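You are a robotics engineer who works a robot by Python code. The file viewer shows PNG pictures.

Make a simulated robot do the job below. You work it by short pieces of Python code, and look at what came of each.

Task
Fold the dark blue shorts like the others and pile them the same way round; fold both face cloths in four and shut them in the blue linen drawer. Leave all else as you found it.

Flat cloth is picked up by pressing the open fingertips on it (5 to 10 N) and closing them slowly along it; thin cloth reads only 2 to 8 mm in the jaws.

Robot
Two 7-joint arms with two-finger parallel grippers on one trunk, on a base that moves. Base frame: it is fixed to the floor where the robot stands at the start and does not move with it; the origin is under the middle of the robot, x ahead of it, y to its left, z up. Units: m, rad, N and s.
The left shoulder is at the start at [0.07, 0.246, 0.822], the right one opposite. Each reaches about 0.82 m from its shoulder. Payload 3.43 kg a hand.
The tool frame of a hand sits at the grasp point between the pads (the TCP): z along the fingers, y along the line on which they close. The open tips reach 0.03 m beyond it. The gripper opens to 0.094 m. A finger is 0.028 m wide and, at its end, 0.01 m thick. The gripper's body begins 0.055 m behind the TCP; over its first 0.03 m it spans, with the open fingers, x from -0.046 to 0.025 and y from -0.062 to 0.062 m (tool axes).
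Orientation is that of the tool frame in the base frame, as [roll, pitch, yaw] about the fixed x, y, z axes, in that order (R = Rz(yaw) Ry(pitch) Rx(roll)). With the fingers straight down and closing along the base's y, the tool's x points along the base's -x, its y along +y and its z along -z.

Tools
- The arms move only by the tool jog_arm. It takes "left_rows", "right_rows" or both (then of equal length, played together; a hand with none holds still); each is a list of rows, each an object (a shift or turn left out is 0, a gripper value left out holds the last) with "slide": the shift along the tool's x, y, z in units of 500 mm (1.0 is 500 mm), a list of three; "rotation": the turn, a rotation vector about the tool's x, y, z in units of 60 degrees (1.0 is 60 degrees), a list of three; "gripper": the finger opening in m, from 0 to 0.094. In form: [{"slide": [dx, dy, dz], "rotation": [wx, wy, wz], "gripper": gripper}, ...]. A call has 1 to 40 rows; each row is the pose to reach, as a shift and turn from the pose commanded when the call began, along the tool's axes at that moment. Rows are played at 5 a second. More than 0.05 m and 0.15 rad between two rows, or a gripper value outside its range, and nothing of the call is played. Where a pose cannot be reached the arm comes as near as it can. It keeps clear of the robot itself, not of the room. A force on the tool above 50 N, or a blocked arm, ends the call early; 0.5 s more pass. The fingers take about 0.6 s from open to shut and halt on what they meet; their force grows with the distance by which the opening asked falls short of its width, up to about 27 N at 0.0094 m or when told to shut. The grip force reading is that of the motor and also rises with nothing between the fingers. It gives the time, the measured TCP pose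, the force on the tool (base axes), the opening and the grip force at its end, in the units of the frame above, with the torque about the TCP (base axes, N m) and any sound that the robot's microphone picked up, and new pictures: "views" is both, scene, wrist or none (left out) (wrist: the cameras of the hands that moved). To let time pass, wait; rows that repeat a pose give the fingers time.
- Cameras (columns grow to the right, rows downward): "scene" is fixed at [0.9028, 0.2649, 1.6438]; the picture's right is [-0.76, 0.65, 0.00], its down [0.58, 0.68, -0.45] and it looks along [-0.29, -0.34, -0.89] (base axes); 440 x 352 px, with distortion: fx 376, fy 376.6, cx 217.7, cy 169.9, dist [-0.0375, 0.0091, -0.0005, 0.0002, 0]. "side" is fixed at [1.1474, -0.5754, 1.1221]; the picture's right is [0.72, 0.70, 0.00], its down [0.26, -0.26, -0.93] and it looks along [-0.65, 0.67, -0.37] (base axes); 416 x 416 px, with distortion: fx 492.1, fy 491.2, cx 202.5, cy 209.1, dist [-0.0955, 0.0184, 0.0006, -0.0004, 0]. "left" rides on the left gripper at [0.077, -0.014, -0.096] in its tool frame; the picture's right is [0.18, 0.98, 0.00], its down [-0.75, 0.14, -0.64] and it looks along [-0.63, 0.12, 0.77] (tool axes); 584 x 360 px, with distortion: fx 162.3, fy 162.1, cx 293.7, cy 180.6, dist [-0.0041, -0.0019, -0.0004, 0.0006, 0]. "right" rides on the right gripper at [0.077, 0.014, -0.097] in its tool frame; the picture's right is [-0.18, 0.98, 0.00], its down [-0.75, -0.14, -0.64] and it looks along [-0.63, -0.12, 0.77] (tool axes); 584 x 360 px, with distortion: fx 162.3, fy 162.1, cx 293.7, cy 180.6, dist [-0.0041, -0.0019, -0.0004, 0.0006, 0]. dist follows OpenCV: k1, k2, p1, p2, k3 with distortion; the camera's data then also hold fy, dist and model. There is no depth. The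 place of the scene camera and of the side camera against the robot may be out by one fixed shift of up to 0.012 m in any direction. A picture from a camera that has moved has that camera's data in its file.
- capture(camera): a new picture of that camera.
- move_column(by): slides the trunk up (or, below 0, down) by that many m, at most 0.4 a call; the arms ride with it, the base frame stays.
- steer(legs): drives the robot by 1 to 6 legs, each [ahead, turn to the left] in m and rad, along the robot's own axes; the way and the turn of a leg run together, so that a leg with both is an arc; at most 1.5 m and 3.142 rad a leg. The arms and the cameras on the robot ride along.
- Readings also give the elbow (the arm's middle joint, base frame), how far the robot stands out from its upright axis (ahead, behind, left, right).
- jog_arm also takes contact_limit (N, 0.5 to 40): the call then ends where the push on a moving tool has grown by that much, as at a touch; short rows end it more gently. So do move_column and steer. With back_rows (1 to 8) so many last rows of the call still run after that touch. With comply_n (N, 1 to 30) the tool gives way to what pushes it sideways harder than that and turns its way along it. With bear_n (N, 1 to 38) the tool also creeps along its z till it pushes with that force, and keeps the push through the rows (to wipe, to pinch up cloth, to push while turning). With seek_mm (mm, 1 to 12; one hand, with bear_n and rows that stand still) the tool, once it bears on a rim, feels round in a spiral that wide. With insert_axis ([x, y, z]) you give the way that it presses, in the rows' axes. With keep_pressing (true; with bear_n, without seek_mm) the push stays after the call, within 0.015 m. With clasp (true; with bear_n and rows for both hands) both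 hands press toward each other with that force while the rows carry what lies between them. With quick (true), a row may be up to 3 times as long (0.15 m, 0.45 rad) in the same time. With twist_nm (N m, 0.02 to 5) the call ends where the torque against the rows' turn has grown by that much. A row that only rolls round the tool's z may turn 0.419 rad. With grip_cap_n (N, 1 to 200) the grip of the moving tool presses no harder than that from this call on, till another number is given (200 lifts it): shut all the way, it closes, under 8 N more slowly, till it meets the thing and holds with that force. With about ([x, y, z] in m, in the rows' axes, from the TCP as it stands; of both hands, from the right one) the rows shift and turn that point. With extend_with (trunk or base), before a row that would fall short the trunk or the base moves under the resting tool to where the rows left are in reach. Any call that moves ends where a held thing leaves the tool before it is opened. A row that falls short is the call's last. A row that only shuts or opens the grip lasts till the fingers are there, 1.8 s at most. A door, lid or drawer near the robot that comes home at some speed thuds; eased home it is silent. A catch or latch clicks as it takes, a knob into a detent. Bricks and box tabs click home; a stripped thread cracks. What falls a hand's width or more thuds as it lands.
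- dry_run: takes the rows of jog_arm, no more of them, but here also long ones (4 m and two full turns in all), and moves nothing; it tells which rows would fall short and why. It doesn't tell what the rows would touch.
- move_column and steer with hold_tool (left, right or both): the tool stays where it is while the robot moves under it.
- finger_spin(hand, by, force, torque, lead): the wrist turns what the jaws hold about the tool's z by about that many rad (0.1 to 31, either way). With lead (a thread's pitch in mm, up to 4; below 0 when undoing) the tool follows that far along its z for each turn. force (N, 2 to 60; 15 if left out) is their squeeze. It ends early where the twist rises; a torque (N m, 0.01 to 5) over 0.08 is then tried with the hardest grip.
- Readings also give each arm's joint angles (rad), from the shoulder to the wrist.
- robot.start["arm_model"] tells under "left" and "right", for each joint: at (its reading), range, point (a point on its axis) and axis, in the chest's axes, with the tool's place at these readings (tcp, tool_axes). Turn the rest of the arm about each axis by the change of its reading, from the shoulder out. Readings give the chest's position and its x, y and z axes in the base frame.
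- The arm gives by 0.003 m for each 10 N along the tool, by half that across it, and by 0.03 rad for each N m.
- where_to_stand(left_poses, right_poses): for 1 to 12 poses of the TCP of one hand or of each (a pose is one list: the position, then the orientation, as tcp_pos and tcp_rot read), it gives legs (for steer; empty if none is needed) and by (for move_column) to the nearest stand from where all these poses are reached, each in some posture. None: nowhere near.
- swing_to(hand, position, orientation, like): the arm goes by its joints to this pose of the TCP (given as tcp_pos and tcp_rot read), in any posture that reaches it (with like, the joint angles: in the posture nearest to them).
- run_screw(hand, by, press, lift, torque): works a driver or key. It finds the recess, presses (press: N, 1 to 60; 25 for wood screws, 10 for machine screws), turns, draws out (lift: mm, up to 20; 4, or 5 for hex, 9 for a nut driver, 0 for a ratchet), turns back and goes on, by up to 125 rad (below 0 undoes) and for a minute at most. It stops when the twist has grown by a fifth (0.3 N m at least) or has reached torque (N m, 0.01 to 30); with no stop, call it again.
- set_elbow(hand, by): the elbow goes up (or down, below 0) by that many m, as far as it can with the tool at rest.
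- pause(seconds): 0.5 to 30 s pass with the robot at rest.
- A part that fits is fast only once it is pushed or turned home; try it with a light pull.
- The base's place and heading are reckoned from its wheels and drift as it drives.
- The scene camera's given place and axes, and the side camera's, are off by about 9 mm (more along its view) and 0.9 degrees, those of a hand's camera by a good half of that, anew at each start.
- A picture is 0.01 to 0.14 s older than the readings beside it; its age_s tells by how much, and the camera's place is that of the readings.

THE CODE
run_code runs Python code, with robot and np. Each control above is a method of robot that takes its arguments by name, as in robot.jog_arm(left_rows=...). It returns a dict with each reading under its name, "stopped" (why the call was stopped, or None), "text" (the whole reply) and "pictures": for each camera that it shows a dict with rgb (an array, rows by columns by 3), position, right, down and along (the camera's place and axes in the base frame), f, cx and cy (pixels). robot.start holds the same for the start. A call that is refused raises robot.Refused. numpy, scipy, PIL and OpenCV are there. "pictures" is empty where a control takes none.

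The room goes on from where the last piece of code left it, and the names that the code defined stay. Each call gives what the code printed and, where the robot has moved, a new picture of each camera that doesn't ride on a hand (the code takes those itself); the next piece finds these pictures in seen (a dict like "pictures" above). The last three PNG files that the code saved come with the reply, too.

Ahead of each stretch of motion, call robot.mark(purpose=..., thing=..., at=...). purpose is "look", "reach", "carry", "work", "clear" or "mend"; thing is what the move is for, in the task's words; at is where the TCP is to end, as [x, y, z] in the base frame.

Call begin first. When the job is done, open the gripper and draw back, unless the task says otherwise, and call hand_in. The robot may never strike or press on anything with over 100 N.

Request:
begin()

```text
The code runs in /workdir/runs/start0.
time: 0.0
left_tcp_pos: [0.532, 0.1658, 1.013]
left_tcp_rot: [-3.135, 0.0, 3.141]
left_wrist_force: [0.0, 0.0, 0.0]
left_torque: [0.0, 0.0, 0.0]
left_opening: 0.094
left_grasp_force: 0.1
left_joint angles: [2.642, -0.035, 0.262, 0.733, 0.867, -2.471, 1.178]
left_elbow: [0.233, 0.229, 1.062]
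right_tcp_pos: [0.39, -0.1644, 0.9898]
right_tcp_rot: [3.142, 0.002, -3.14]
right_wrist_force: [0.0, 0.0, 0.0]
right_torque: [0.0, 0.0, 0.0]
right_opening: 0.094
right_grasp_force: 0.0
right_joint angles: [2.707, 0.627, 1.176, 1.557, 0.284, -2.477, 1.869]
right_elbow: [0.186, -0.394, 1.044]
trunk travel left (down, up): [-0.402, 0.438]
robot x, y, heading: [0.0029, 0.0001, -0.001]
stands out: [0.59, 0.27, 0.31, 0.47]
chest position: [0.0001, 0.0, 0.8217]
chest axes: [[1.0, 0.0, -0.0001], [0.0, 1.0, 0.0], [0.0001, 0.0, 1.0]]
at 0 s; pictures: scene, side
```

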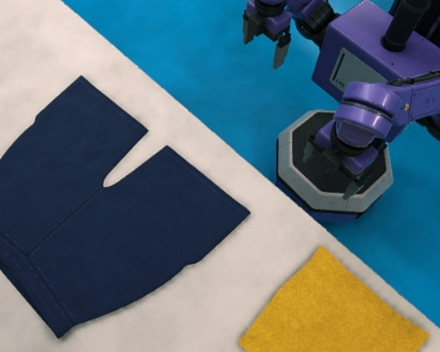

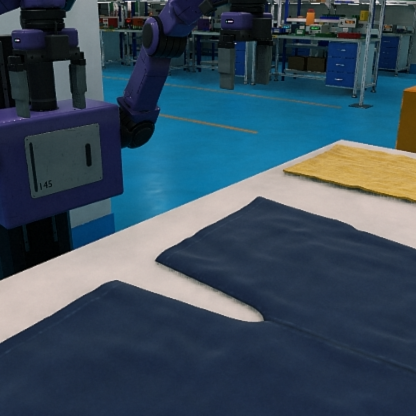

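```python
import json
from PIL import Image
print(robot.start.keys())
print(robot.start['text'])
print({k:v for k,v in robot.start.items() if k not in('pictures','text')})
def save(p,name,s=2):
    im=Image.fromarray(p['rgb']); im=im.resize((im.width*s,im.height*s),Image.LANCZOS); im.save(name)
for c in ['left','right']:
    r=robot.capture(camera=c)
    print(r['text']); 
    p=r['pictures'][c]; print({k:v for k,v in p.items() if k!='rgb'})
    save(p,c+'.png')
```

```text
dict_keys(['stopped', 'text', 'time', 'left_tcp_pos', 'left_tcp_rot', 'left_wrist_force', 'left_torque', 'left_opening', 'left_grasp_force', 'left_joint angles', 'left_elbow', 'right_tcp_pos', 'right_tcp_rot', 'right_wrist_force', 'right_torque', 'right_opening', 'right_grasp_force', 'right_joint angles', 'right_elbow', 'trunk travel left (down, up)', 'robot x, y, heading', 'stands out', 'chest position', 'chest axes', 'pictures', 'arm_model'])
time: 0.0
left_tcp_pos: [0.532, 0.1658, 1.013]
left_tcp_rot: [-3.135, 0.0, 3.141]
left_wrist_force: [0.0, 0.0, 0.0]
left_torque: [0.0, 0.0, 0.0]
left_opening: 0.094
left_grasp_force: 0.1
left_joint angles: [2.642, -0.035, 0.262, 0.733, 0.867, -2.471, 1.178]
left_elbow: [0.233, 0.229, 1.062]
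right_tcp_pos: [0.39, -0.1644, 0.9898]
right_tcp_rot: [3.142, 0.002, -3.14]
right_wrist_force: [0.0, 0.0, 0.0]
right_torque: [0.0, 0.0, 0.0]
right_opening: 0.094
right_grasp_force: 0.0
right_joint angles: [2.707, 0.627, 1.176, 1.557, 0.284, -2.477, 1.869]
right_elbow: [0.186, -0.394, 1.044]
trunk travel left (down, up): [-0.402, 0.438]
robot x, y, heading: [0.0029, 0.0001, -0.001]
stands out: [0.59, 0.27, 0.31, 0.47]
chest position: [0.0001, 0.0, 0.8217]
chest axes: [[1.0, 0.0, -0.0001], [0.0, 1.0, 0.0], [0.0001, 0.0, 1.0]]
{'stopped': None, 'time': 0.0, 'left_tcp_pos': [0.532, 0.1658, 1.013], 'left_tcp_rot': [-3.135, 0.0, 3.141], 'left_wrist_force': [0.0, 0.0, 0.0], 'left_torque': [0.0, 0.0, 0.0], 'left_opening': 0.094, 'left_grasp_force': 0.1, 'left_joint angles': [2.642, -0.035, 0.262, 0.733, 0.867, -2.471, 1.178], 'left_elbow': [0.233, 0.229, 1.062], 'right_tcp_pos': [0.39, -0.1644, 0.9898], 'right_tcp_rot': [3.142, 0.002, -3.14], 'right_wrist_force': [0.0, 0.0, 0.0], 'right_torque': [0.0, 0.0, 0.0], 'right_opening': 0.094, 'right_grasp_force': 0.0, 'right_joint angles': [2.707, 0.627, 1.176, 1.557, 0.284, -2.477, 1.869], 'right_elbow': [0.186, -0.394, 1.044], 'trunk travel left (down, up)': [-0.402, 0.438], 'robot x, y, heading': [0.0029, 0.0001, -0.001], 'stands out': [0.59, 0.27, 0.31, 0.47], 'chest position': [0.0001, 0.0, 0.8217], 'chest axes': [[1.0, 0.0, -0.0001], [0.0, 1.0, 0.0], [0.0001, 0.0, 1.0]], 'arm_model': {'left': {'at': [2.6433, -0.03456, 0.26215, 0.73234, 0.86813, -2.47069, 1.17775], 'range': [[-1.15192, 2.96706], [-0.40143, 2.56563], [-2.56563, 2.56563], [0.03491, 2.51327], [-2.86234, 2.86234], [-2.86234, 2.86234], [-3.00197, 3.00197]], 'point': [[0.0699, 0.1771, 0.0001], [0.0699, 0.2463, 0.0001], [0.1114, 0.2433, 0.0763], [0.2332, 0.2286, 0.2403],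 [0.3225, 0.2124, 0.3044], [0.5316, 0.1671, 0.3815], [0.5317, 0.1668, 0.3265]], 'axis': [[0.0, -1.0, 0.0], [-0.8784, 0.0, 0.4779], [-0.4776, 0.0346, -0.8779], [0.2436, 0.9653, -0.0945], [-0.9196, 0.1989, -0.3389], [-0.8, -0.3288, 0.5019], [-0.0005, 0.0065, 1.0]], 'slides': [False, False, False, False, False, False, False], 'tcp': [0.5318, 0.1659, 0.1915], 'tool_axes': [[-1.0, -0.0005, -0.0005], [-0.0005, 1.0, -0.0065], [0.0005, -0.0065, -1.0]]}, 'right': {'at': [2.70788, 0.62727, 1.17705, 1.55666, 0.28362, -2.47592, 1.86977], 'range': [[-1.15192, 2.96706], [-0.40143, 2.56563], [-2.56563, 2.56563], [0.03491, 2.51327], [-2.86234, 2.86234], [-2.86234, 2.86234], [-3.00197, 3.00197]], 'point': [[0.0699, -0.177, 0.0001], [0.0699, -0.2463, 0.0001], [0.0995, -0.2972, 0.0639], [0.1855, -0.394, 0.2226], [0.2575, -0.3326, 0.2808], [0.3895, -0.1644, 0.3583], [0.3896, -0.1644, 0.3033]], 'axis': [[0.0, -1.0, 0.0], [0.9074, 0.0, -0.4202], [0.3402, -0.5869, 0.7347], [-0.7434, 0.3106, 0.5924], [0.5806, 0.7394, 0.3409], [0.8279, 0.2564, -0.4989], [0.0014, 0.0007, -1.0]], 'slides': [False, False, False, False, False, False, False], 'tcp': [0.3898, -0.1643, 0.1683], 'tool_axes': [[-1.0, -0.0012, -0.0014], [-0.0012, 1.0, 0.0007], [0.0014, 0.0007, -1.0]]}}}
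taken
{'position': array([0.4557, 0.152 , 1.1095]), 'right': array([-0.1849,  0.9827, -0.0058]), 'down': array([0.7527, 0.1454, 0.6421]), 'along': array([ 0.6318,  0.1144, -0.7667]), 'f': 162.3, 'cx': 293.7, 'cy': 180.6, 'fy': 162.1, 'dist': array([-0.0041, -0.0019, -0.0004,  0.0006,  0.    ]), 'model': 'radial', 'age_s': 0.034}
taken
{'position': array([ 0.3138, -0.15  ,  1.0864]), 'right': array([0.1826, 0.9832, 0.0017]), 'down': array([ 0.7527, -0.1409,  0.6432]), 'along': array([ 0.6326, -0.1162, -0.7658]), 'f': 162.3, 'cx': 293.7, 'cy': 180.6, 'fy': 162.1, 'dist': array([-0.0041, -0.0019, -0.0004,  0.0006,  0.    ]), 'model': 'radial', 'age_s': 0.048}
at 0 s; pictures: left.png, right.png
```

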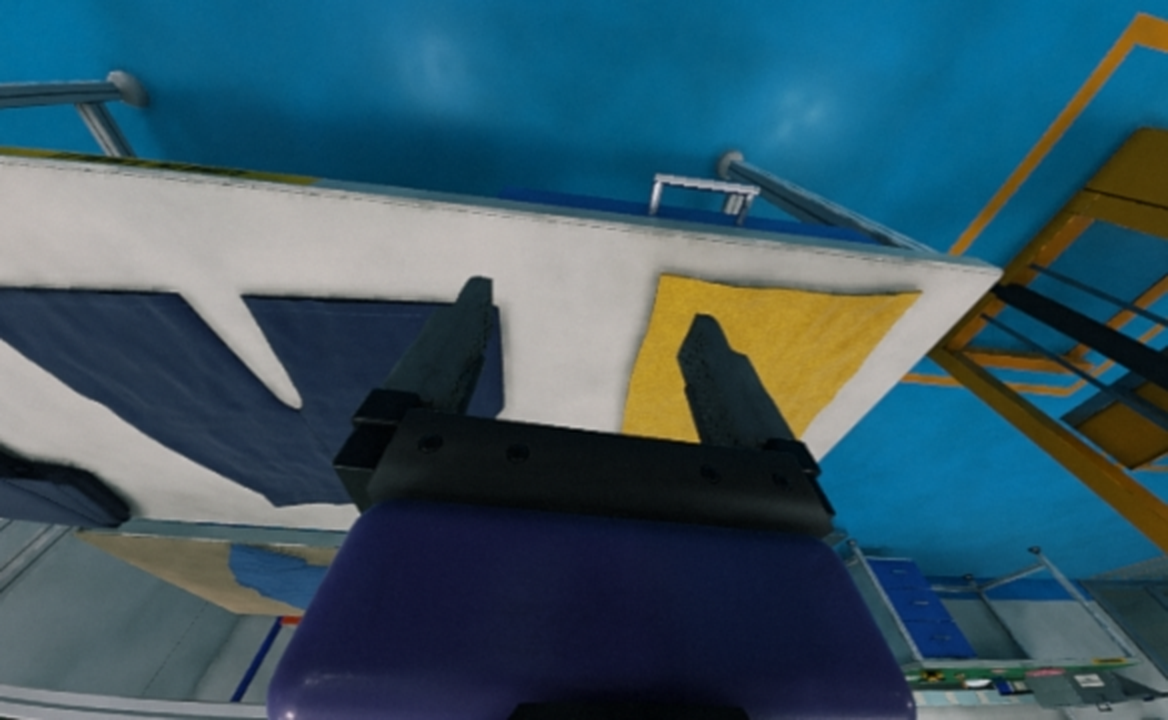

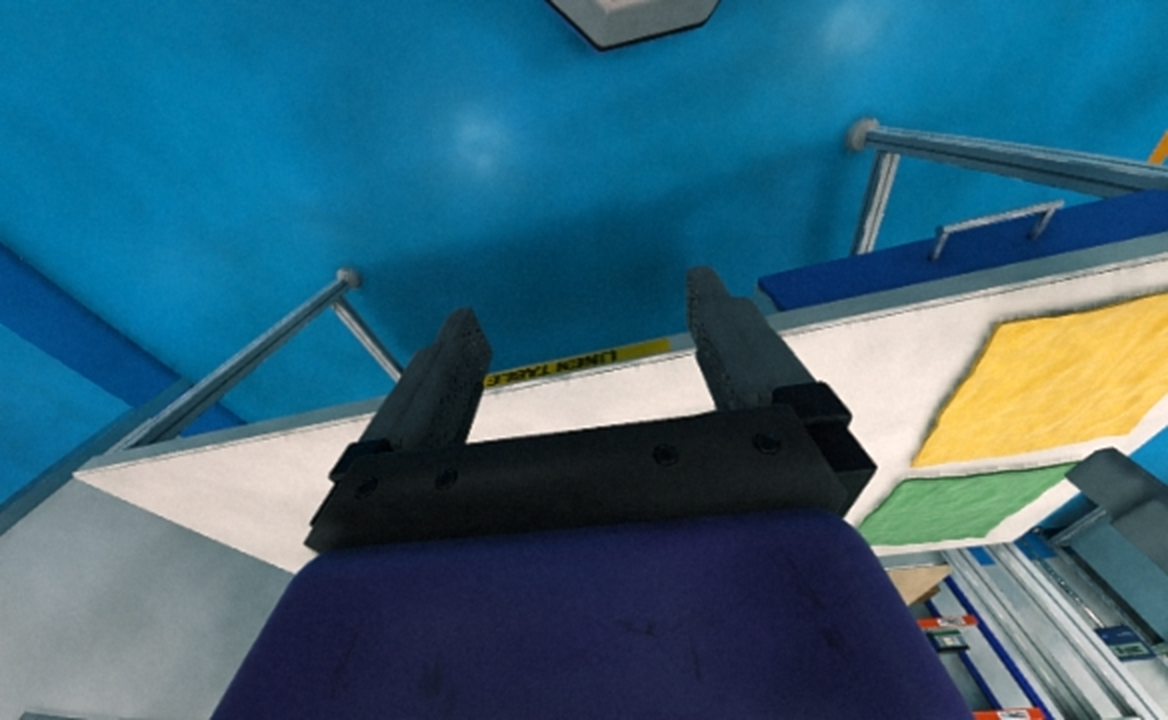

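```python
import cv2
from scipy.spatial.transform import Rotation as Rot
from PIL import ImageDraw
def K(p): return np.array([[p['f'],0,p['cx']],[0,p.get('fy',p['f']),p['cy']],[0,0,1.]])
def RM(p): return np.array([p['right'],p['down'],p['along']],float)
def ray(p,uv):
    x=cv2.undistortPoints(np.array(uv,float).reshape(-1,1,2),K(p),np.array(p.get('dist',np.zeros(5)),float)).reshape(-1,2)
    d=np.c_[x,np.ones(len(x))]@RM(p); return d/np.linalg.norm(d,axis=1)[:,None]
def onz(p,uv,z):
    d=ray(p,uv);o=np.array(p['position']);return o+d*((z-o[2])/d[:,2])[:,None]
def proj(p,X):
    X=np.array(X,float).reshape(-1,3); c=(X-np.array(p['position']))@RM(p).T
    uv,_=cv2.projectPoints(c,np.zeros(3),np.zeros(3),K(p),np.array(p.get('dist',np.zeros(5)),float)); return uv.reshape(-1,2),c[:,2]
def tri(obs):
    A=np.zeros((3,3));b=np.zeros(3)
    for p,uv in obs:
        d=ray(p,uv)[0];M=np.eye(3)-np.outer(d,d);A+=M;b+=M@np.array(p['position'])
    X=np.linalg.solve(A,b)
    return X,[np.round(proj(p,X)[0][0]-uv,1) for p,uv in obs]
def ortho(p,z,xr=(0.4,1.4),yr=(-1.0,1.0),res=0.002,grid=0.1):
    # up = +x, left=+y
    xs=np.arange(xr[1],xr[0],-res);ys=np.arange(yr[1],yr[0],-res)
    Xg,Yg=np.meshgrid(xs,ys,indexing='ij');P=np.c_[Xg.ravel(),Yg.ravel(),np.full(Xg.size,z)]
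    c=(P-np.array(p['position']))@RM(p).T
    x=c[:,0]/c[:,2];y=c[:,1]/c[:,2];k=np.array(p['dist']);r2=x*x+y*y
    f=1+k[0]*r2+k[1]*r2*r2
    xd=x*f+2*k[2]*x*y+k[3]*(r2+2*x*x);yd=y*f+k[2]*(r2+2*y*y)+2*k[3]*x*y
    u=xd*p['f']+p['cx'];v=yd*p['fy']+p['cy'];bad=(c[:,2]<0.02)|(r2>6)
    u[bad]=-9;v[bad]=-9
    im=cv2.remap(p['rgb'],u.reshape(Xg.shape).astype('f4'),v.reshape(Xg.shape).astype('f4'),cv2.INTER_CUBIC)
    im=Image.fromarray(im);d=ImageDraw.Draw(im,'RGBA')
    if grid:
        for x in np.arange(np.ceil(xr[0]/grid)*grid,xr[1]+1e-6,grid):
            r=(xr[1]-x)/res;d.line([(0,r),(im.width,r)],fill=(255,0,0,70));d.text((2,r),'%.2f'%x,fill=(255,0,0,255))
        for y in np.arange(np.ceil(yr[0]/grid)*grid,yr[1]+1e-6,grid):
            cc=(yr[1]-y)/res;d.line([(cc,0),(cc,im.height)],fill=(255,0,0,70));d.text((cc+2,2),'%.2f'%y,fill=(255,0,0,255))
    return im
def cap(c): return robot.capture(camera=c)['pictures'][c]
P0={c:cap(c) for c in ['left','right','scene','side']}
S=P0['scene'];D=P0['side'];L=P0['left'];R=P0['right']
print('crotch',tri([(S,[105,186]),(D,[264,320]),(L,[149.5,204])]))
print('left leg inner',tri([(S,[167,146]),(D,[156,260]),(L,[121,147.5])]))
print('right leg inner',tri([(S,[148,130]),(D,[115,280]),(L,[89.5,146])]))
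print('left leg outer',tri([(S,[250,212]),(D,[259,197]),(L,[249,153])]))
print('yellow',tri([(S,[321,246]),(D,[283,170]),(L,[331,137]),(R,[498,162])]))
print('yellow2',tri([(S,[429,346]),(D,[338,143]),(L,[460,146])]))
save(S,'scene.png',3);save(D,'side.png',3)
```

```text
crotch (array([ 0.87010511, -0.19451258,  0.80538777]), [array([0.4, 3.2]), array([-1.6, -0.8]), array([-2.9, -0. ])])
left leg inner (array([ 0.68376331, -0.18655771,  0.80797072]), [array([0.9, 1.6]), array([2.5, 1.3]), array([-5.4, -0.9])])
right leg inner (array([ 0.69226468, -0.25830219,  0.80724845]), [array([0.9, 1.7]), array([5.2, 2.6]), array([-8.5, -1.7])])
left leg outer (array([0.64363356, 0.08651889, 0.81836461]), [array([2.3, 0.9]), array([0.1, 1.1]), array([-2.5,  1. ])])
yellow (array([0.57795715, 0.2446914 , 0.81281572]), [array([ 0.2, -0. ]), array([-2. ,  4.5]), array([-1.2, -0.1]), array([7.3, 2.6])])
yellow2 (array([0.5551433 , 0.52475367, 0.81529553]), [array([ 1.1, -5.9]), array([0.8, 5.1]), array([4.2, 5.4])])
at 0 s; pictures: scene.png, side.png
```

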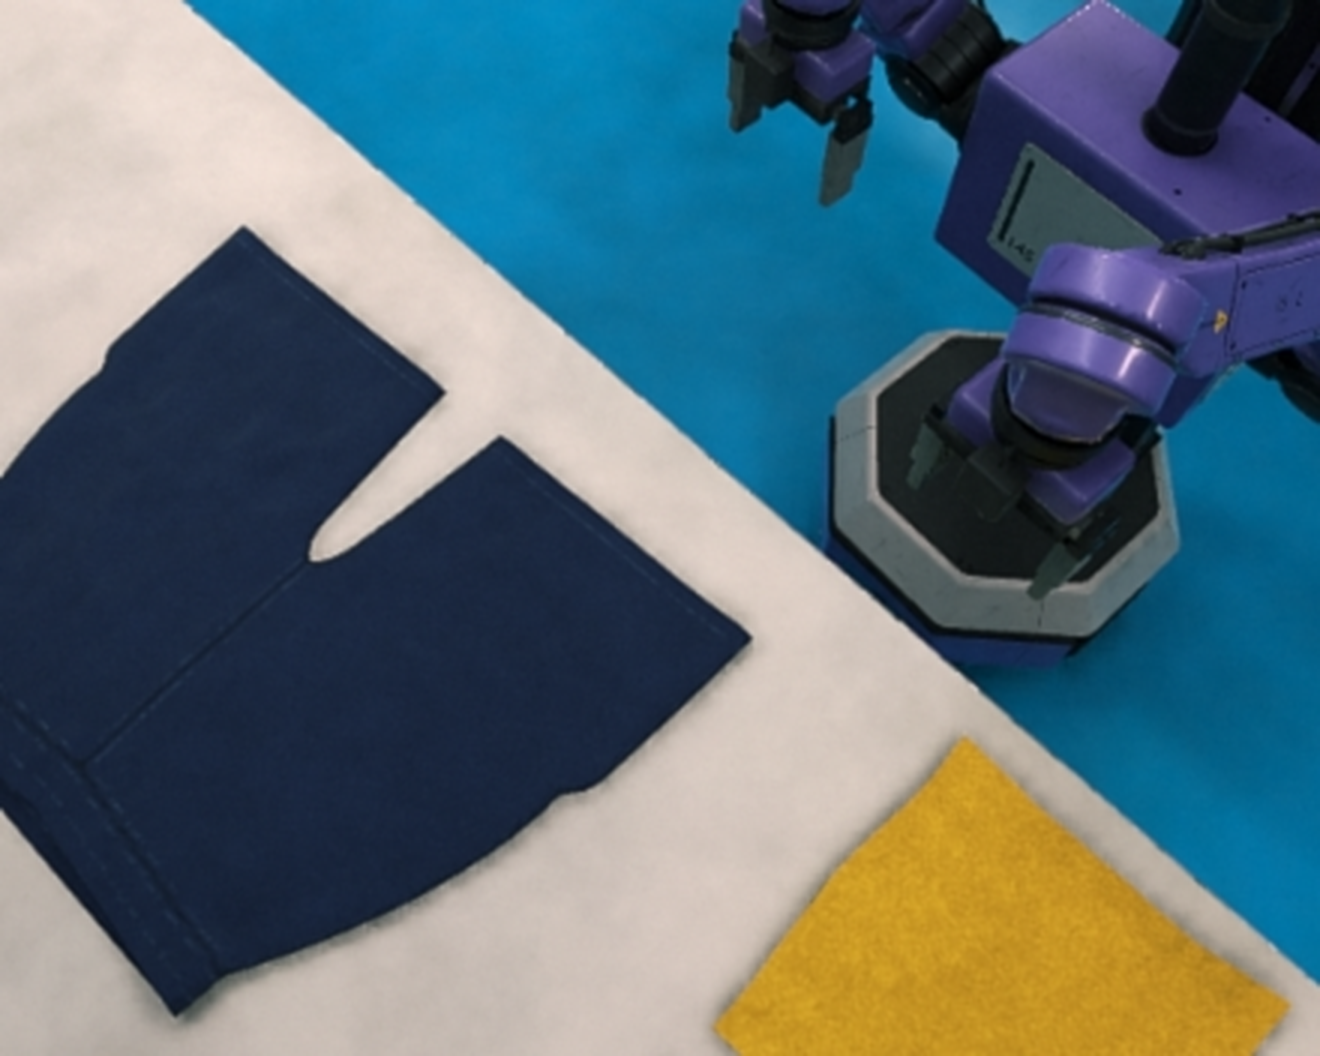

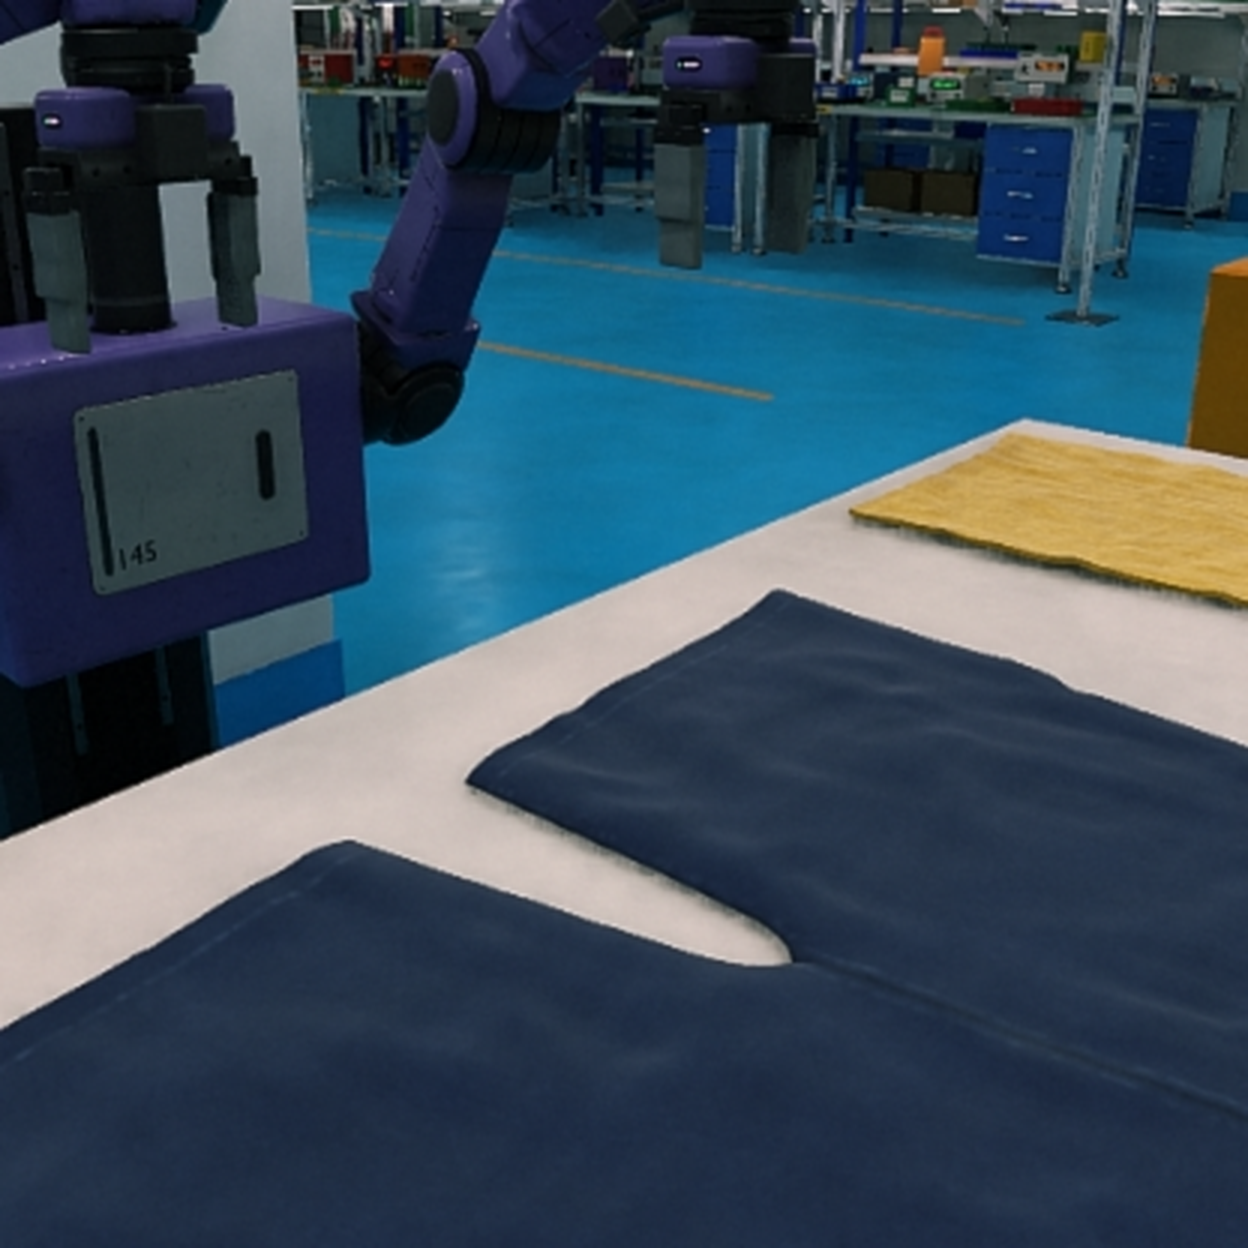

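```python
for c in ['scene','left','right']:
    ortho(P0[c],0.805,xr=(0.3,1.5),yr=(-1.4,0.9)).save('o_'+c+'.png')
```

```text
at 0 s; pictures: o_scene.png, o_left.png, o_right.png
```

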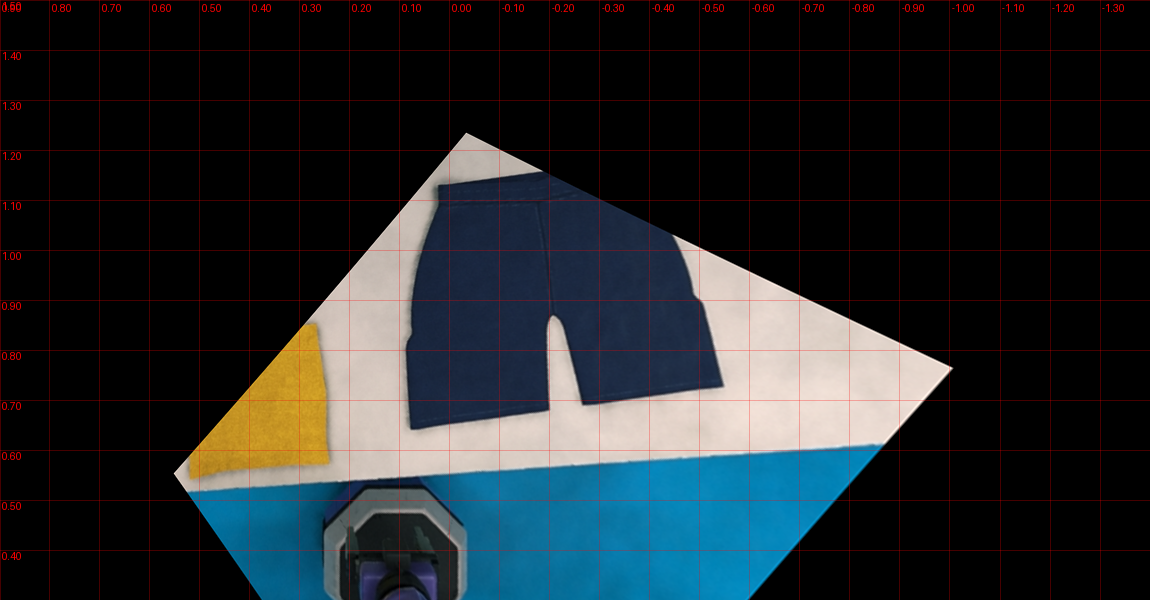

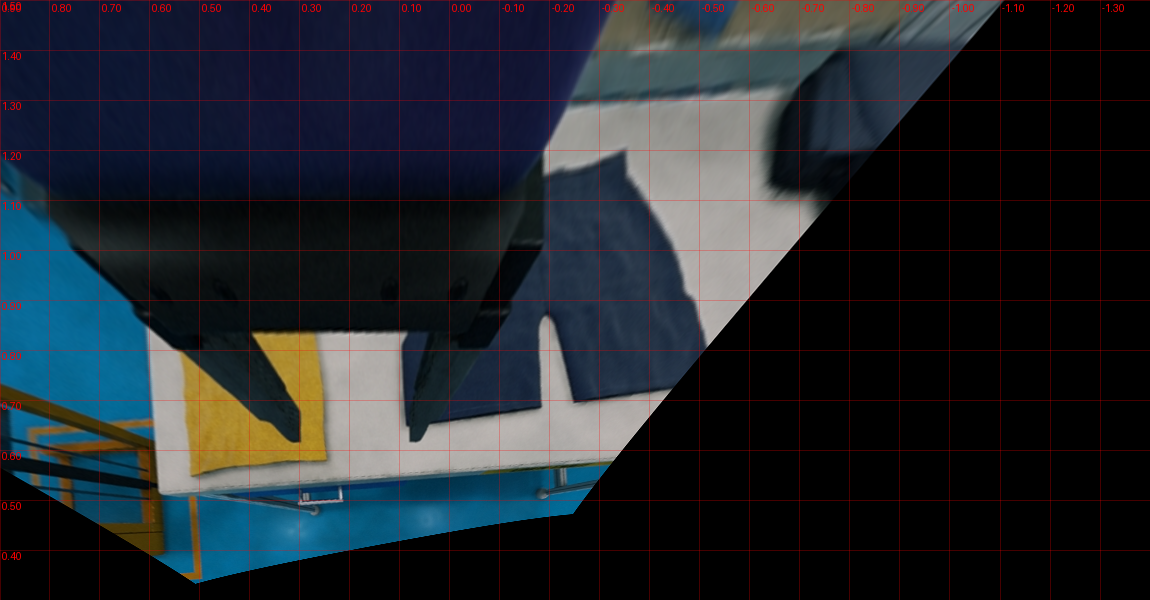

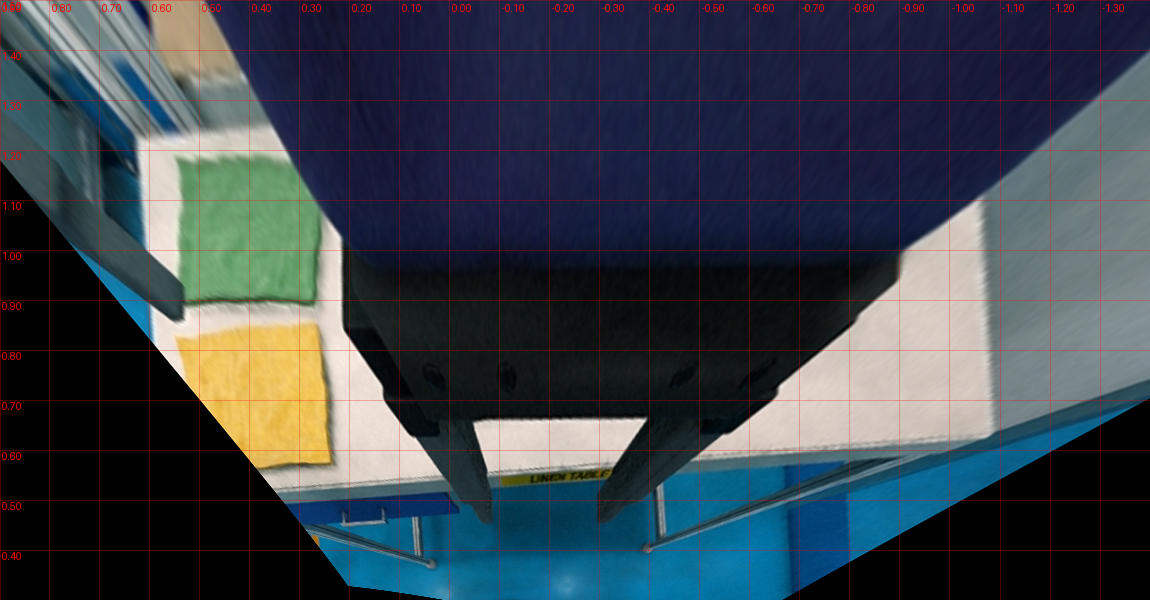

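```python
def avg(c,n=6):
    ps=[cap(c) for i in range(n)];p=dict(ps[0]);p['rgb']=np.mean([q['rgb'] for q in ps],0).round().astype('u1');return p
def crop(p,box,name,s=6,gam=1.0,rot=False):
    a=p['rgb'][box[1]:box[3],box[0]:box[2]]/255.
    a=(a**gam*255).astype('u1');im=Image.fromarray(a);im=im.resize((im.width*s,im.height*s),Image.BICUBIC)
    if rot: im=im.rotate(180)
    im.save(name)
L=avg('left');R=avg('right')
crop(L,(0,190,190,320),'a.png',6,0.55,True)
crop(R,(360,40,584,200),'b.png',5,0.8,True)
crop(L,(230,60,520,170),'c.png',4,0.8,True)
print('handle',tri([(L,[328.5,89]),(R,[470,115.5])]),tri([(L,[379,95]),(R,[530,102])]))
print('drawer corner',tri([(L,[250,95]),(R,[379,140])]))
print('leg foot',tri([(L,[365,80]),(R,[431,66])]),tri([(L,[62,43]),(R,[173,139])]))
```

```text
handle (array([0.51728803, 0.2416654 , 0.69173544]), [array([-0.,  0.]), array([ 0., -0.])]) (array([0.50603264, 0.3585567 , 0.69680573]), [array([ 0.2, -0.2]), array([-0.3,  0.2])])
drawer corner (array([0.57311757, 0.0572213 , 0.6451965 ]), [array([ 0.4, -0.7]), array([-0.3,  0.6])])
leg foot (array([ 0.53766077,  0.58731235, -0.00923205]), [array([-0.5,  0.5]), array([ 0.5, -0.7])]) (array([ 0.67701676, -1.13643208, -0.04920053]), [array([-0.6,  0.8]), array([ 0.2, -0.7])])
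at 0 s; pictures: a.png, b.png, c.png
```

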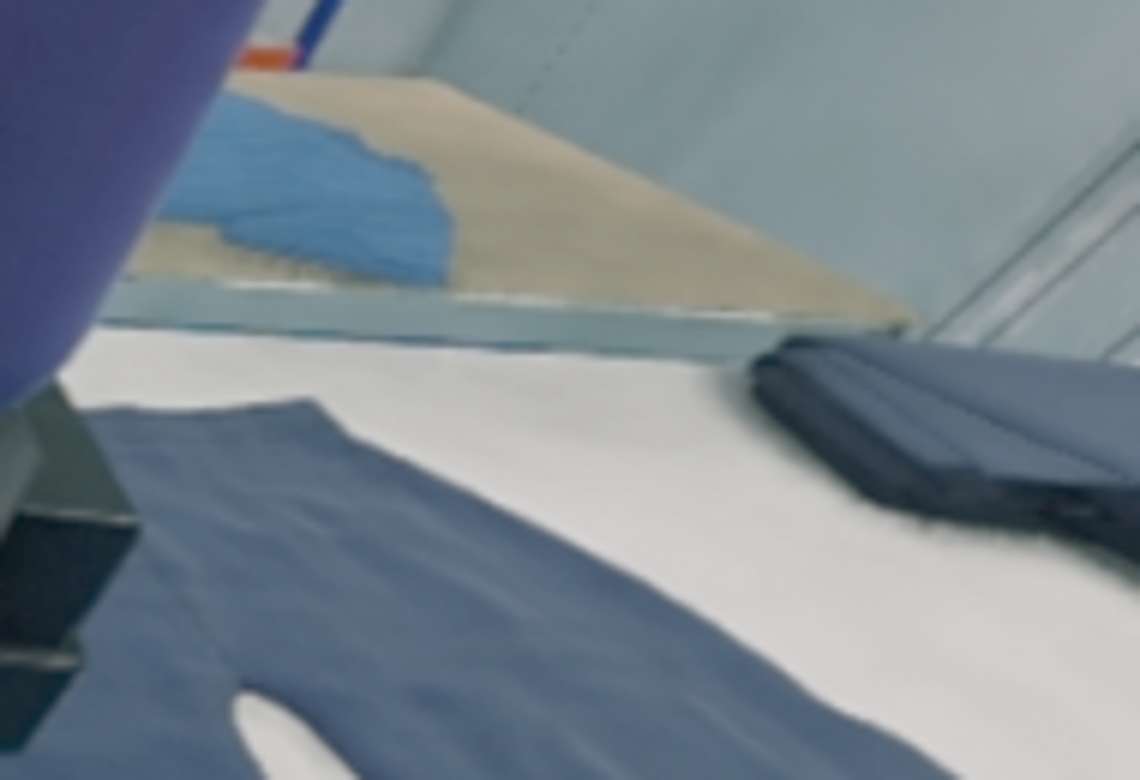

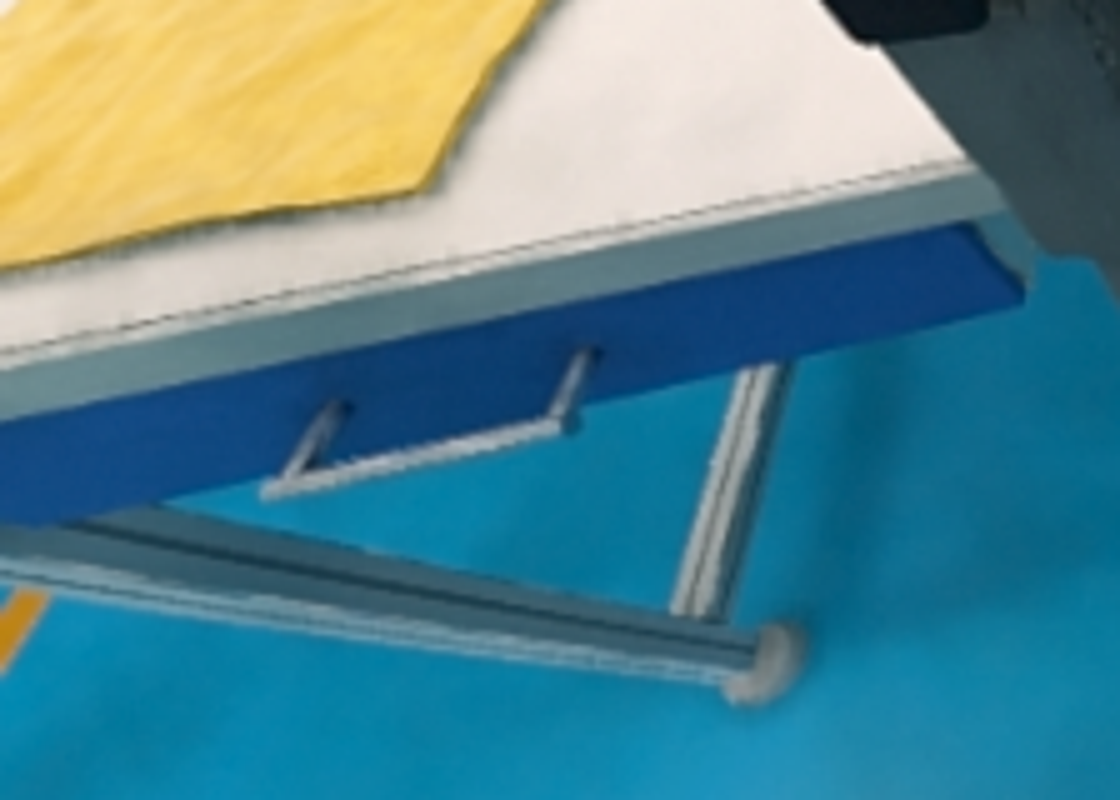

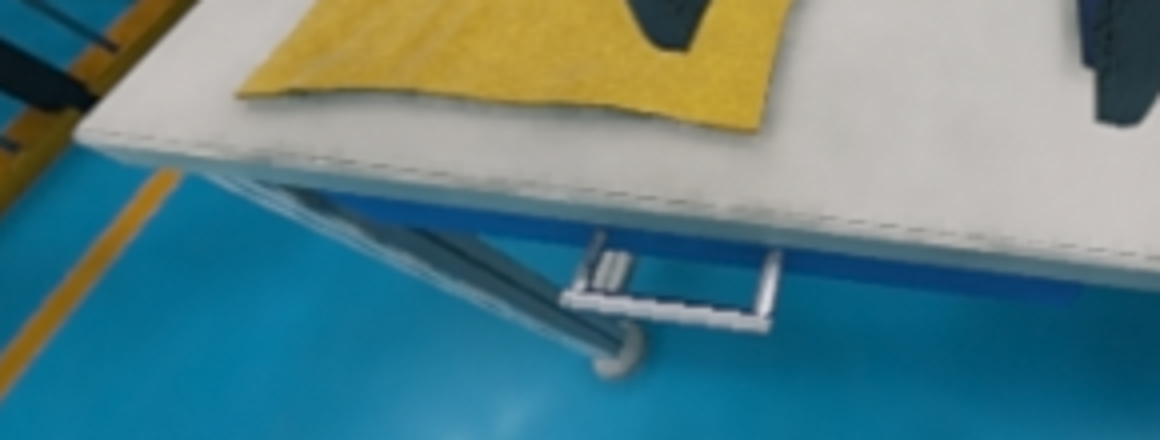

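```python
from scipy.optimize import least_squares
AM=robot.start['arm_model']
def fk(h,q,full=False):
    m=AM[h];Rr=np.eye(3);t=np.zeros(3);pts=[]
    for i in range(7):
        p=np.array(m['point'][i]);a=np.array(m['axis'][i]);a=a/np.linalg.norm(a)
        pts.append(Rr@p+t)
        Ri=Rot.from_rotvec(a*(q[i]-m['at'][i])).as_matrix()
        t=t+Rr@(p-Ri@p);Rr=Rr@Ri
    T=np.array(m['tool_axes']).T
    out=(Rr@np.array(m['tcp'])+t,Rr@T)
    return out+(np.array(pts),) if full else out
for h in AM:
    P=np.array(AM[h]['point']);print(np.linalg.norm(np.diff(P,axis=0),axis=1), np.linalg.norm(P[5]-P[1]),np.linalg.norm(P[3]-P[1]),np.linalg.norm(P[5]-P[3]))
    q=np.array(AM[h]['at']);
    for e in [0.035,0.2,0.3,0.5,1,1.5,2,2.5]:
        q[3]=e;pp=fk(h,q,True)[2];print(e,np.linalg.norm(pp[5]-pp[1]).round(3),end='; ')
    print()
a=tri([(S,np.array([1030,143])/3),(D,np.array([77,410])/3)]);b=tri([(S,np.array([988,243])/3),(D,np.array([97,595])/3)]);print(a,b)
def onplane(p,uv,ax,val):
    d=ray(p,uv);o=np.array(p['position']);return o+d*((val-o[ax])/d[:,ax])[:,None]
xf=a[0][0]
print('chest',onplane(D,np.array([[368,582],[355,315],[15,688]])/3,0,xf),onplane(S,np.array([[990,65],[937,238]])/3,0,xf))
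print('chest back',onz(S,np.array([[1100,0]])/3,0.895))
for yy in (0.05,0.08,0.1): print('column',onplane(D,np.array([[207,635],[215,745]])/3,1,yy))
crop(S,(290,0,440,120),'a.png',7,0.5);crop(D,(0,60,140,290),'b.png',5,0.45)
```

```text
[0.0692     0.08681987 0.20481047 0.11111139 0.2274188  0.05500091] 0.6040740765833276 0.2909917868256766 0.33580090827750897
0.035 0.625; 0.2 0.627; 0.3 0.626; 0.5 0.619; 1 0.576; 1.5 0.498; 2 0.389; 2.5 0.257; 
[0.0693     0.08681826 0.2048217  0.11109095 0.22742359 0.05500009] 0.4869897432184789 0.2910067009537753 0.33577767942494335
0.035 0.625; 0.2 0.627; 0.3 0.626; 0.5 0.619; 1 0.576; 1.5 0.498; 2 0.389; 2.5 0.257; 
(array([ 0.13859481, -0.09230899,  0.87726975]), [array([ 0.1, -1.7]), array([1.7, 1.3])]) (array([ 0.13725567, -0.09478569,  0.73337683]), [array([ 0.1, -1.3]), array([1.5, 1. ])])
chest [[ 0.13859481  0.15567251  0.68215926]
 [ 0.13859481  0.15854288  0.91786898]
 [ 0.13859481 -0.17332562  0.68306922]] [[ 0.13859481 -0.15572651  0.91822656]
 [ 0.13859481 -0.15112906  0.68534372]]
chest back [[-0.03697652 -0.15936799  0.895     ]]
column [[0.03469982 0.05       0.63280932]
 [0.02747401 0.05       0.52033558]]
column [[-0.01867562  0.08        0.60933839]
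 [-0.02624806  0.08        0.49146936]]
column [[-0.05425926  0.1         0.5936911 ]
 [-0.06206277  0.1         0.47222521]]
at 0 s; pictures: a.png, b.png
```

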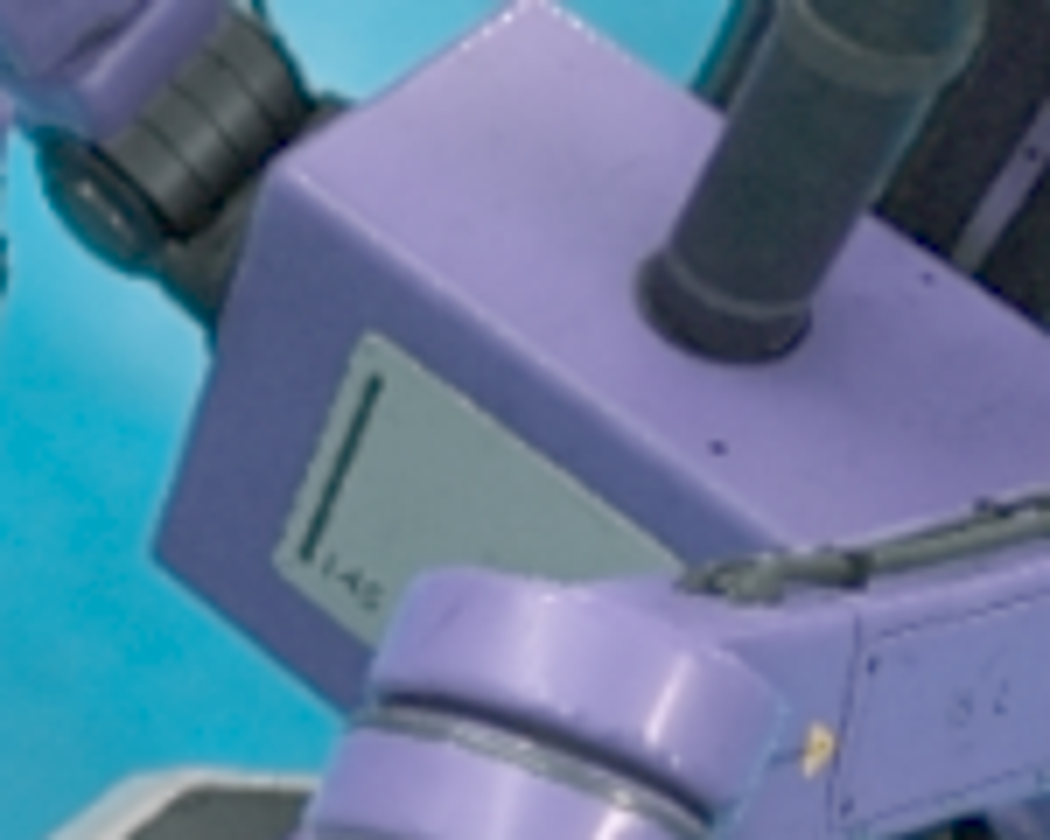

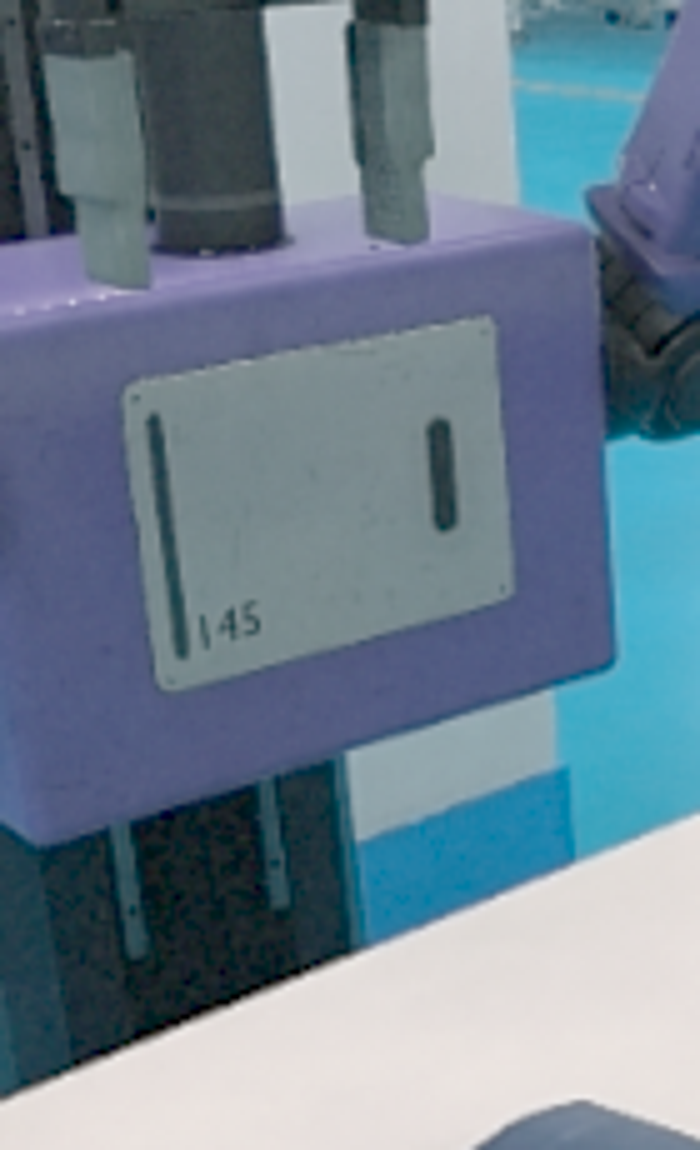

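```python
def Rz(a): return Rot.from_euler('z',a,degrees=True).as_matrix()
RD=np.diag([-1.,1,-1])
def ori(yaw=0,fwd=0,side=0):
    # fingers down; fwd: fingers lean toward yaw-direction (away from the camera); side: fingers lean to the left of it
    return Rz(yaw)@Rot.from_euler('x',side,degrees=True).as_matrix()@Rot.from_euler('y',-fwd,degrees=True).as_matrix()@RD
print(ori(0,30)[:,2],ori(0,0,30)[:,2])
SH={'left':np.array([.07,.2463,0]),'right':np.array([.07,-.2463,0])}
def tochest(st,p,Rm):
    x,y,hd,z=st;Q=Rz(hd).T;return Q@(np.array(p)-[x,y,z]),Q@Rm
def boxd(p,lo=np.array([-.04,-.16,-.14]),hi=np.array([.14,.16,.10])):
    d=np.maximum(np.maximum(lo-p,p-hi),0);return np.linalg.norm(d,axis=-1)
def ik(h,p,Rm,q0=None,n=12,rng=np.random.default_rng(0)):
    lo,hi=np.array(AM[h]['range']).T;out=[]
    def f(q):
        a,b,pts=fk(h,q,True)
        seg=np.array([pts[3]+(pts[5]-pts[3])*t for t in (0,.3,.6,1)]+[pts[1]*.5+pts[3]*.5])
        return np.r_[(a-p)*5,Rot.from_matrix(b@Rm.T).as_rotvec(),np.maximum(0.06-boxd(seg),0)*3]
    for i in range(n):
        s=np.clip(q0 if (q0 is not None and i==0) else rng.uniform(lo,hi),lo+.02,hi-.02)
        r=least_squares(f,s,bounds=(lo+.01,hi-.01),max_nfev=60)
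        if r.cost<1e-5: out.append(r.x)
    return out
C=np.array([0.87,-0.207,0]);A=Rz(7.5)
def sp(u,v,z): return C+A@[u,v,0]+[0,0,z]
print(np.round((onz(S,np.array([[750,637],[501,436],[445,393],[244,227],[178,1018],[222,978],[88,765],[315,558],[570,793],[105,365]])/3,0.808)-C)@A,3))
def wr(st,h,p,Rm):
    a,b=tochest(st,p,Rm);w=a-0.19*b[:,2];return a.round(2),np.linalg.norm(w-SH[h]).round(3),boxd(w).round(3)
for st in [(0.45,-0.26,7.5,1.05),(0.45,-0.26,-10,1.05),(0.45,-0.15,-20,1.05),(0.42,-0.15,-25,1.05),(0.45,-0.33,30,1.05),(0.42,-0.33,35,1.05)]:
    print(st)
    for nm,(hw,hh) in {'A':('left','right'),'B':('right','left')}.items():
        print(' ',nm,[wr(st,hw,sp(.26,v,.83),ori(7.5,25))[1] for v in(.18,-.18)],[wr(st,hh,sp(-.15,v,.83),ori(7.5,0)) for v in(.3,0,-.3)])
```

```text
[ 0.5        0.        -0.8660254] [ 0.         0.5       -0.8660254]
[[-0.187  0.314  0.808]
 [-0.185  0.038  0.808]
 [-0.183 -0.03   0.808]
 [-0.184 -0.311  0.808]
 [ 0.287  0.2    0.808]
 [ 0.25   0.202  0.808]
 [ 0.224  0.009  0.808]
 [-0.003  0.007  0.808]
 [-0.004  0.293  0.808]
 [ 0.    -0.28   0.808]]
(0.45, -0.26, 7.5, 1.05)
  A [np.float64(0.54), np.float64(0.686)] [(array([ 0.27,  0.3 , -0.22]), np.float64(0.582), np.float64(0.192)), (array([ 0.27, -0.  , -0.22]), np.float64(0.319), np.float64(0.133)), (array([ 0.27, -0.3 , -0.22]), np.float64(0.213), np.float64(0.195))]
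  B [np.float64(0.683), np.float64(0.539)] [(array([ 0.27,  0.3 , -0.22]), np.float64(0.212), np.float64(0.192)), (array([ 0.27, -0.  , -0.22]), np.float64(0.323), np.float64(0.133)), (array([ 0.27, -0.3 , -0.22]), np.float64(0.586), np.float64(0.195))]
(0.45, -0.26, -10, 1.05)
  A [np.float64(0.466), np.float64(0.611)] [(array([ 0.17,  0.37, -0.22]), np.float64(0.621), np.float64(0.208)), (array([ 0.26,  0.08, -0.22]), np.float64(0.379), np.float64(0.121)), (array([ 0.35, -0.21, -0.22]), np.float64(0.286), np.float64(0.217))]
  B [np.float64(0.75), np.float64(0.617)] [(array([ 0.17,  0.37, -0.22]), np.float64(0.16), np.float64(0.208)), (array([ 0.26,  0.08, -0.22]), np.float64(0.255), np.float64(0.121)), (array([ 0.35, -0.21, -0.22]), np.float64(0.534), np.float64(0.217))]
(0.45, -0.15, -20, 1.05)
  A [np.float64(0.432), np.float64(0.633)] [(array([ 0.14,  0.29, -0.22]), np.float64(0.539), np.float64(0.127)), (array([ 0.28,  0.02, -0.22]), np.float64(0.342), np.float64(0.141)), (array([ 0.42, -0.25, -0.22]), np.float64(0.351), np.float64(0.292))]
  B [np.float64(0.717), np.float64(0.643)] [(array([ 0.14,  0.29, -0.22]), np.float64(0.088), np.float64(0.127)), (array([ 0.28,  0.02, -0.22]), np.float64(0.31), np.float64(0.141)), (array([ 0.42, -0.25, -0.22]), np.float64(0.604), np.float64(0.292))]
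(0.42, -0.15, -25, 1.05)
  A [np.float64(0.442), np.float64(0.633)] [(array([ 0.14,  0.31, -0.22]), np.float64(0.563), np.float64(0.151)), (array([ 0.31,  0.06, -0.22]), np.float64(0.386), np.float64(0.165)), (array([ 0.47, -0.2 , -0.22]), np.float64(0.401), np.float64(0.328))]
  B [np.float64(0.76), np.float64(0.695)] [(array([ 0.14,  0.31, -0.22]), np.float64(0.103), np.float64(0.151)), (array([ 0.31,  0.06, -0.22]), np.float64(0.303), np.float64(0.165)), (array([ 0.47, -0.2 , -0.22]), np.float64(0.594), np.float64(0.328))]
(0.45, -0.33, 30, 1.05)
  A [np.float64(0.644), np.float64(0.741)] [(array([ 0.4 ,  0.23, -0.22]), np.float64(0.582), np.float64(0.271)), (array([ 0.29, -0.05, -0.22]), np.float64(0.297), np.float64(0.147)), (array([ 0.17, -0.32, -0.22]), np.float64(0.131), np.float64(0.166))]
  B [np.float64(0.639), np.float64(0.464)] [(array([ 0.4 ,  0.23, -0.22]), np.float64(0.333), np.float64(0.271)), (array([ 0.29, -0.05, -0.22]), np.float64(0.365), np.float64(0.147)), (array([ 0.17, -0.32, -0.22]), np.float64(0.579), np.float64(0.166))]
(0.42, -0.33, 35, 1.05)
  A [np.float64(0.695), np.float64(0.786)] [(array([ 0.44,  0.18, -0.22]), np.float64(0.567), np.float64(0.305)), (array([ 0.31, -0.09, -0.22]), np.float64(0.286), np.float64(0.166)), (array([ 0.17, -0.35, -0.22]), np.float64(0.149), np.float64(0.196))]
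  B [np.float64(0.636), np.float64(0.474)] [(array([ 0.44,  0.18, -0.22]), np.float64(0.382), np.float64(0.305)), (array([ 0.31, -0.09, -0.22]), np.float64(0.41), np.float64(0.166)), (array([ 0.17, -0.35, -0.22]), np.float64(0.609), np.float64(0.196))]
at 0 s; pictures: none, as the robot has not moved
```

```python
P0={c:avg(c) for c in ['left','right','scene','side']}
ST={}
def upd(r,show=True):
    global ST
    ST.update({k:v for k,v in r.items() if k not in('pictures',)})
    if show:
        print('t',r.get('time'),'stopped:',r.get('stopped'),'base',r.get('robot x, y, heading'),'chest z',r['chest position'][2])
        for h in('left','right'):
            print(' ',h,r[h+'_tcp_pos'],r[h+'_tcp_rot'],'F',r[h+'_wrist_force'],'op',r[h+'_opening'],'g',r[h+'_grasp_force'],'elb',r[h+'_elbow'])
        known=('time','left_','right_','trunk travel','robot x','stands out','chest ')
        ex=[l for l in r['text'].split('\n') if not l.startswith(known)]
        if ex: print('  >>',' | '.join(ex))
    return r
upd(robot.start,False)
def roll(s,legs):
    x,y,h=s
    for d,t in legs:
        if abs(t)<1e-6: x+=d*np.cos(h);y+=d*np.sin(h)
        else: x+=d/t*(np.sin(h+t)-np.sin(h));y+=d/t*(np.cos(h)-np.cos(h+t));h+=t
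    return np.array([x,y,h])
s0=ST['robot x, y, heading'];goal=np.array([0.48,-0.25,np.radians(-10)])
r=least_squares(lambda v:roll(s0,[(0.14,v[0]),(v[1],v[2])])-goal,[-.6,.4,.4]);legs=[[0.14,r.x[0]],[r.x[1],r.x[2]]];print(legs)
robot.mark(purpose='reach',thing='dark blue shorts',at=[1.03,-0.18,1.24])
upd(robot.move_column(by=0.23))
r=upd(robot.steer(legs=[[float(a),float(b)] for a,b in legs]))
print({k:v for k,v in r['pictures']['scene'].items() if k!='rgb'})
L=avg('left');R=avg('right')
crop(L,(0,0,584,360),'a.png',2,0.7,True);crop(R,(0,0,584,360),'b.png',2,0.7,True)
```

```text
[[0.14, np.float64(-0.8338736960083487)], [np.float64(0.41049982634031396), np.float64(0.6603407708089157)]]
t 3.4 stopped: None base [0.0029, 0.0001, -0.001] chest z 1.0522
  left [0.5329, 0.1656, 1.2425] [-3.135, 0.0, 3.141] F [0.3, -0.2, 0.0] op 0.094 g 0.2 elb [0.233, 0.228, 1.292]
  right [0.391, -0.1644, 1.2191] [3.14, 0.0, -3.14] F [0.2, 0.5, -0.4] op 0.094 g 0.0 elb [0.186, -0.394, 1.274]
t 8.8 stopped: None base [0.4739, -0.246, -0.163] chest z 1.0522
  left [1.0281, -0.1741, 1.2434] [-3.134, 0.0, 2.974] F [-0.3, -0.2, 0.1] op 0.094 g 0.0 elb [0.744, -0.062, 1.293]
  right [0.833, -0.4751, 1.2199] [3.14, 0.002, 2.976] F [0.3, -0.5, -0.6] op 0.094 g 0.1 elb [0.594, -0.668, 1.275]
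{'position': array([0.9028, 0.2649, 1.6438]), 'right': array([-0.7588,  0.6514,  0.    ]), 'down': array([ 0.5817,  0.6775, -0.4501]), 'along': array([-0.2932, -0.3415, -0.893 ]), 'f': 376.0, 'cx': 217.7, 'cy': 169.9, 'fy': 376.6, 'dist': array([-0.0375,  0.0091, -0.0005,  0.0002,  0.    ]), 'model': 'radial', 'age_s': 0.096}
at 9 s; pictures: scene, side, a.png, b.png
```

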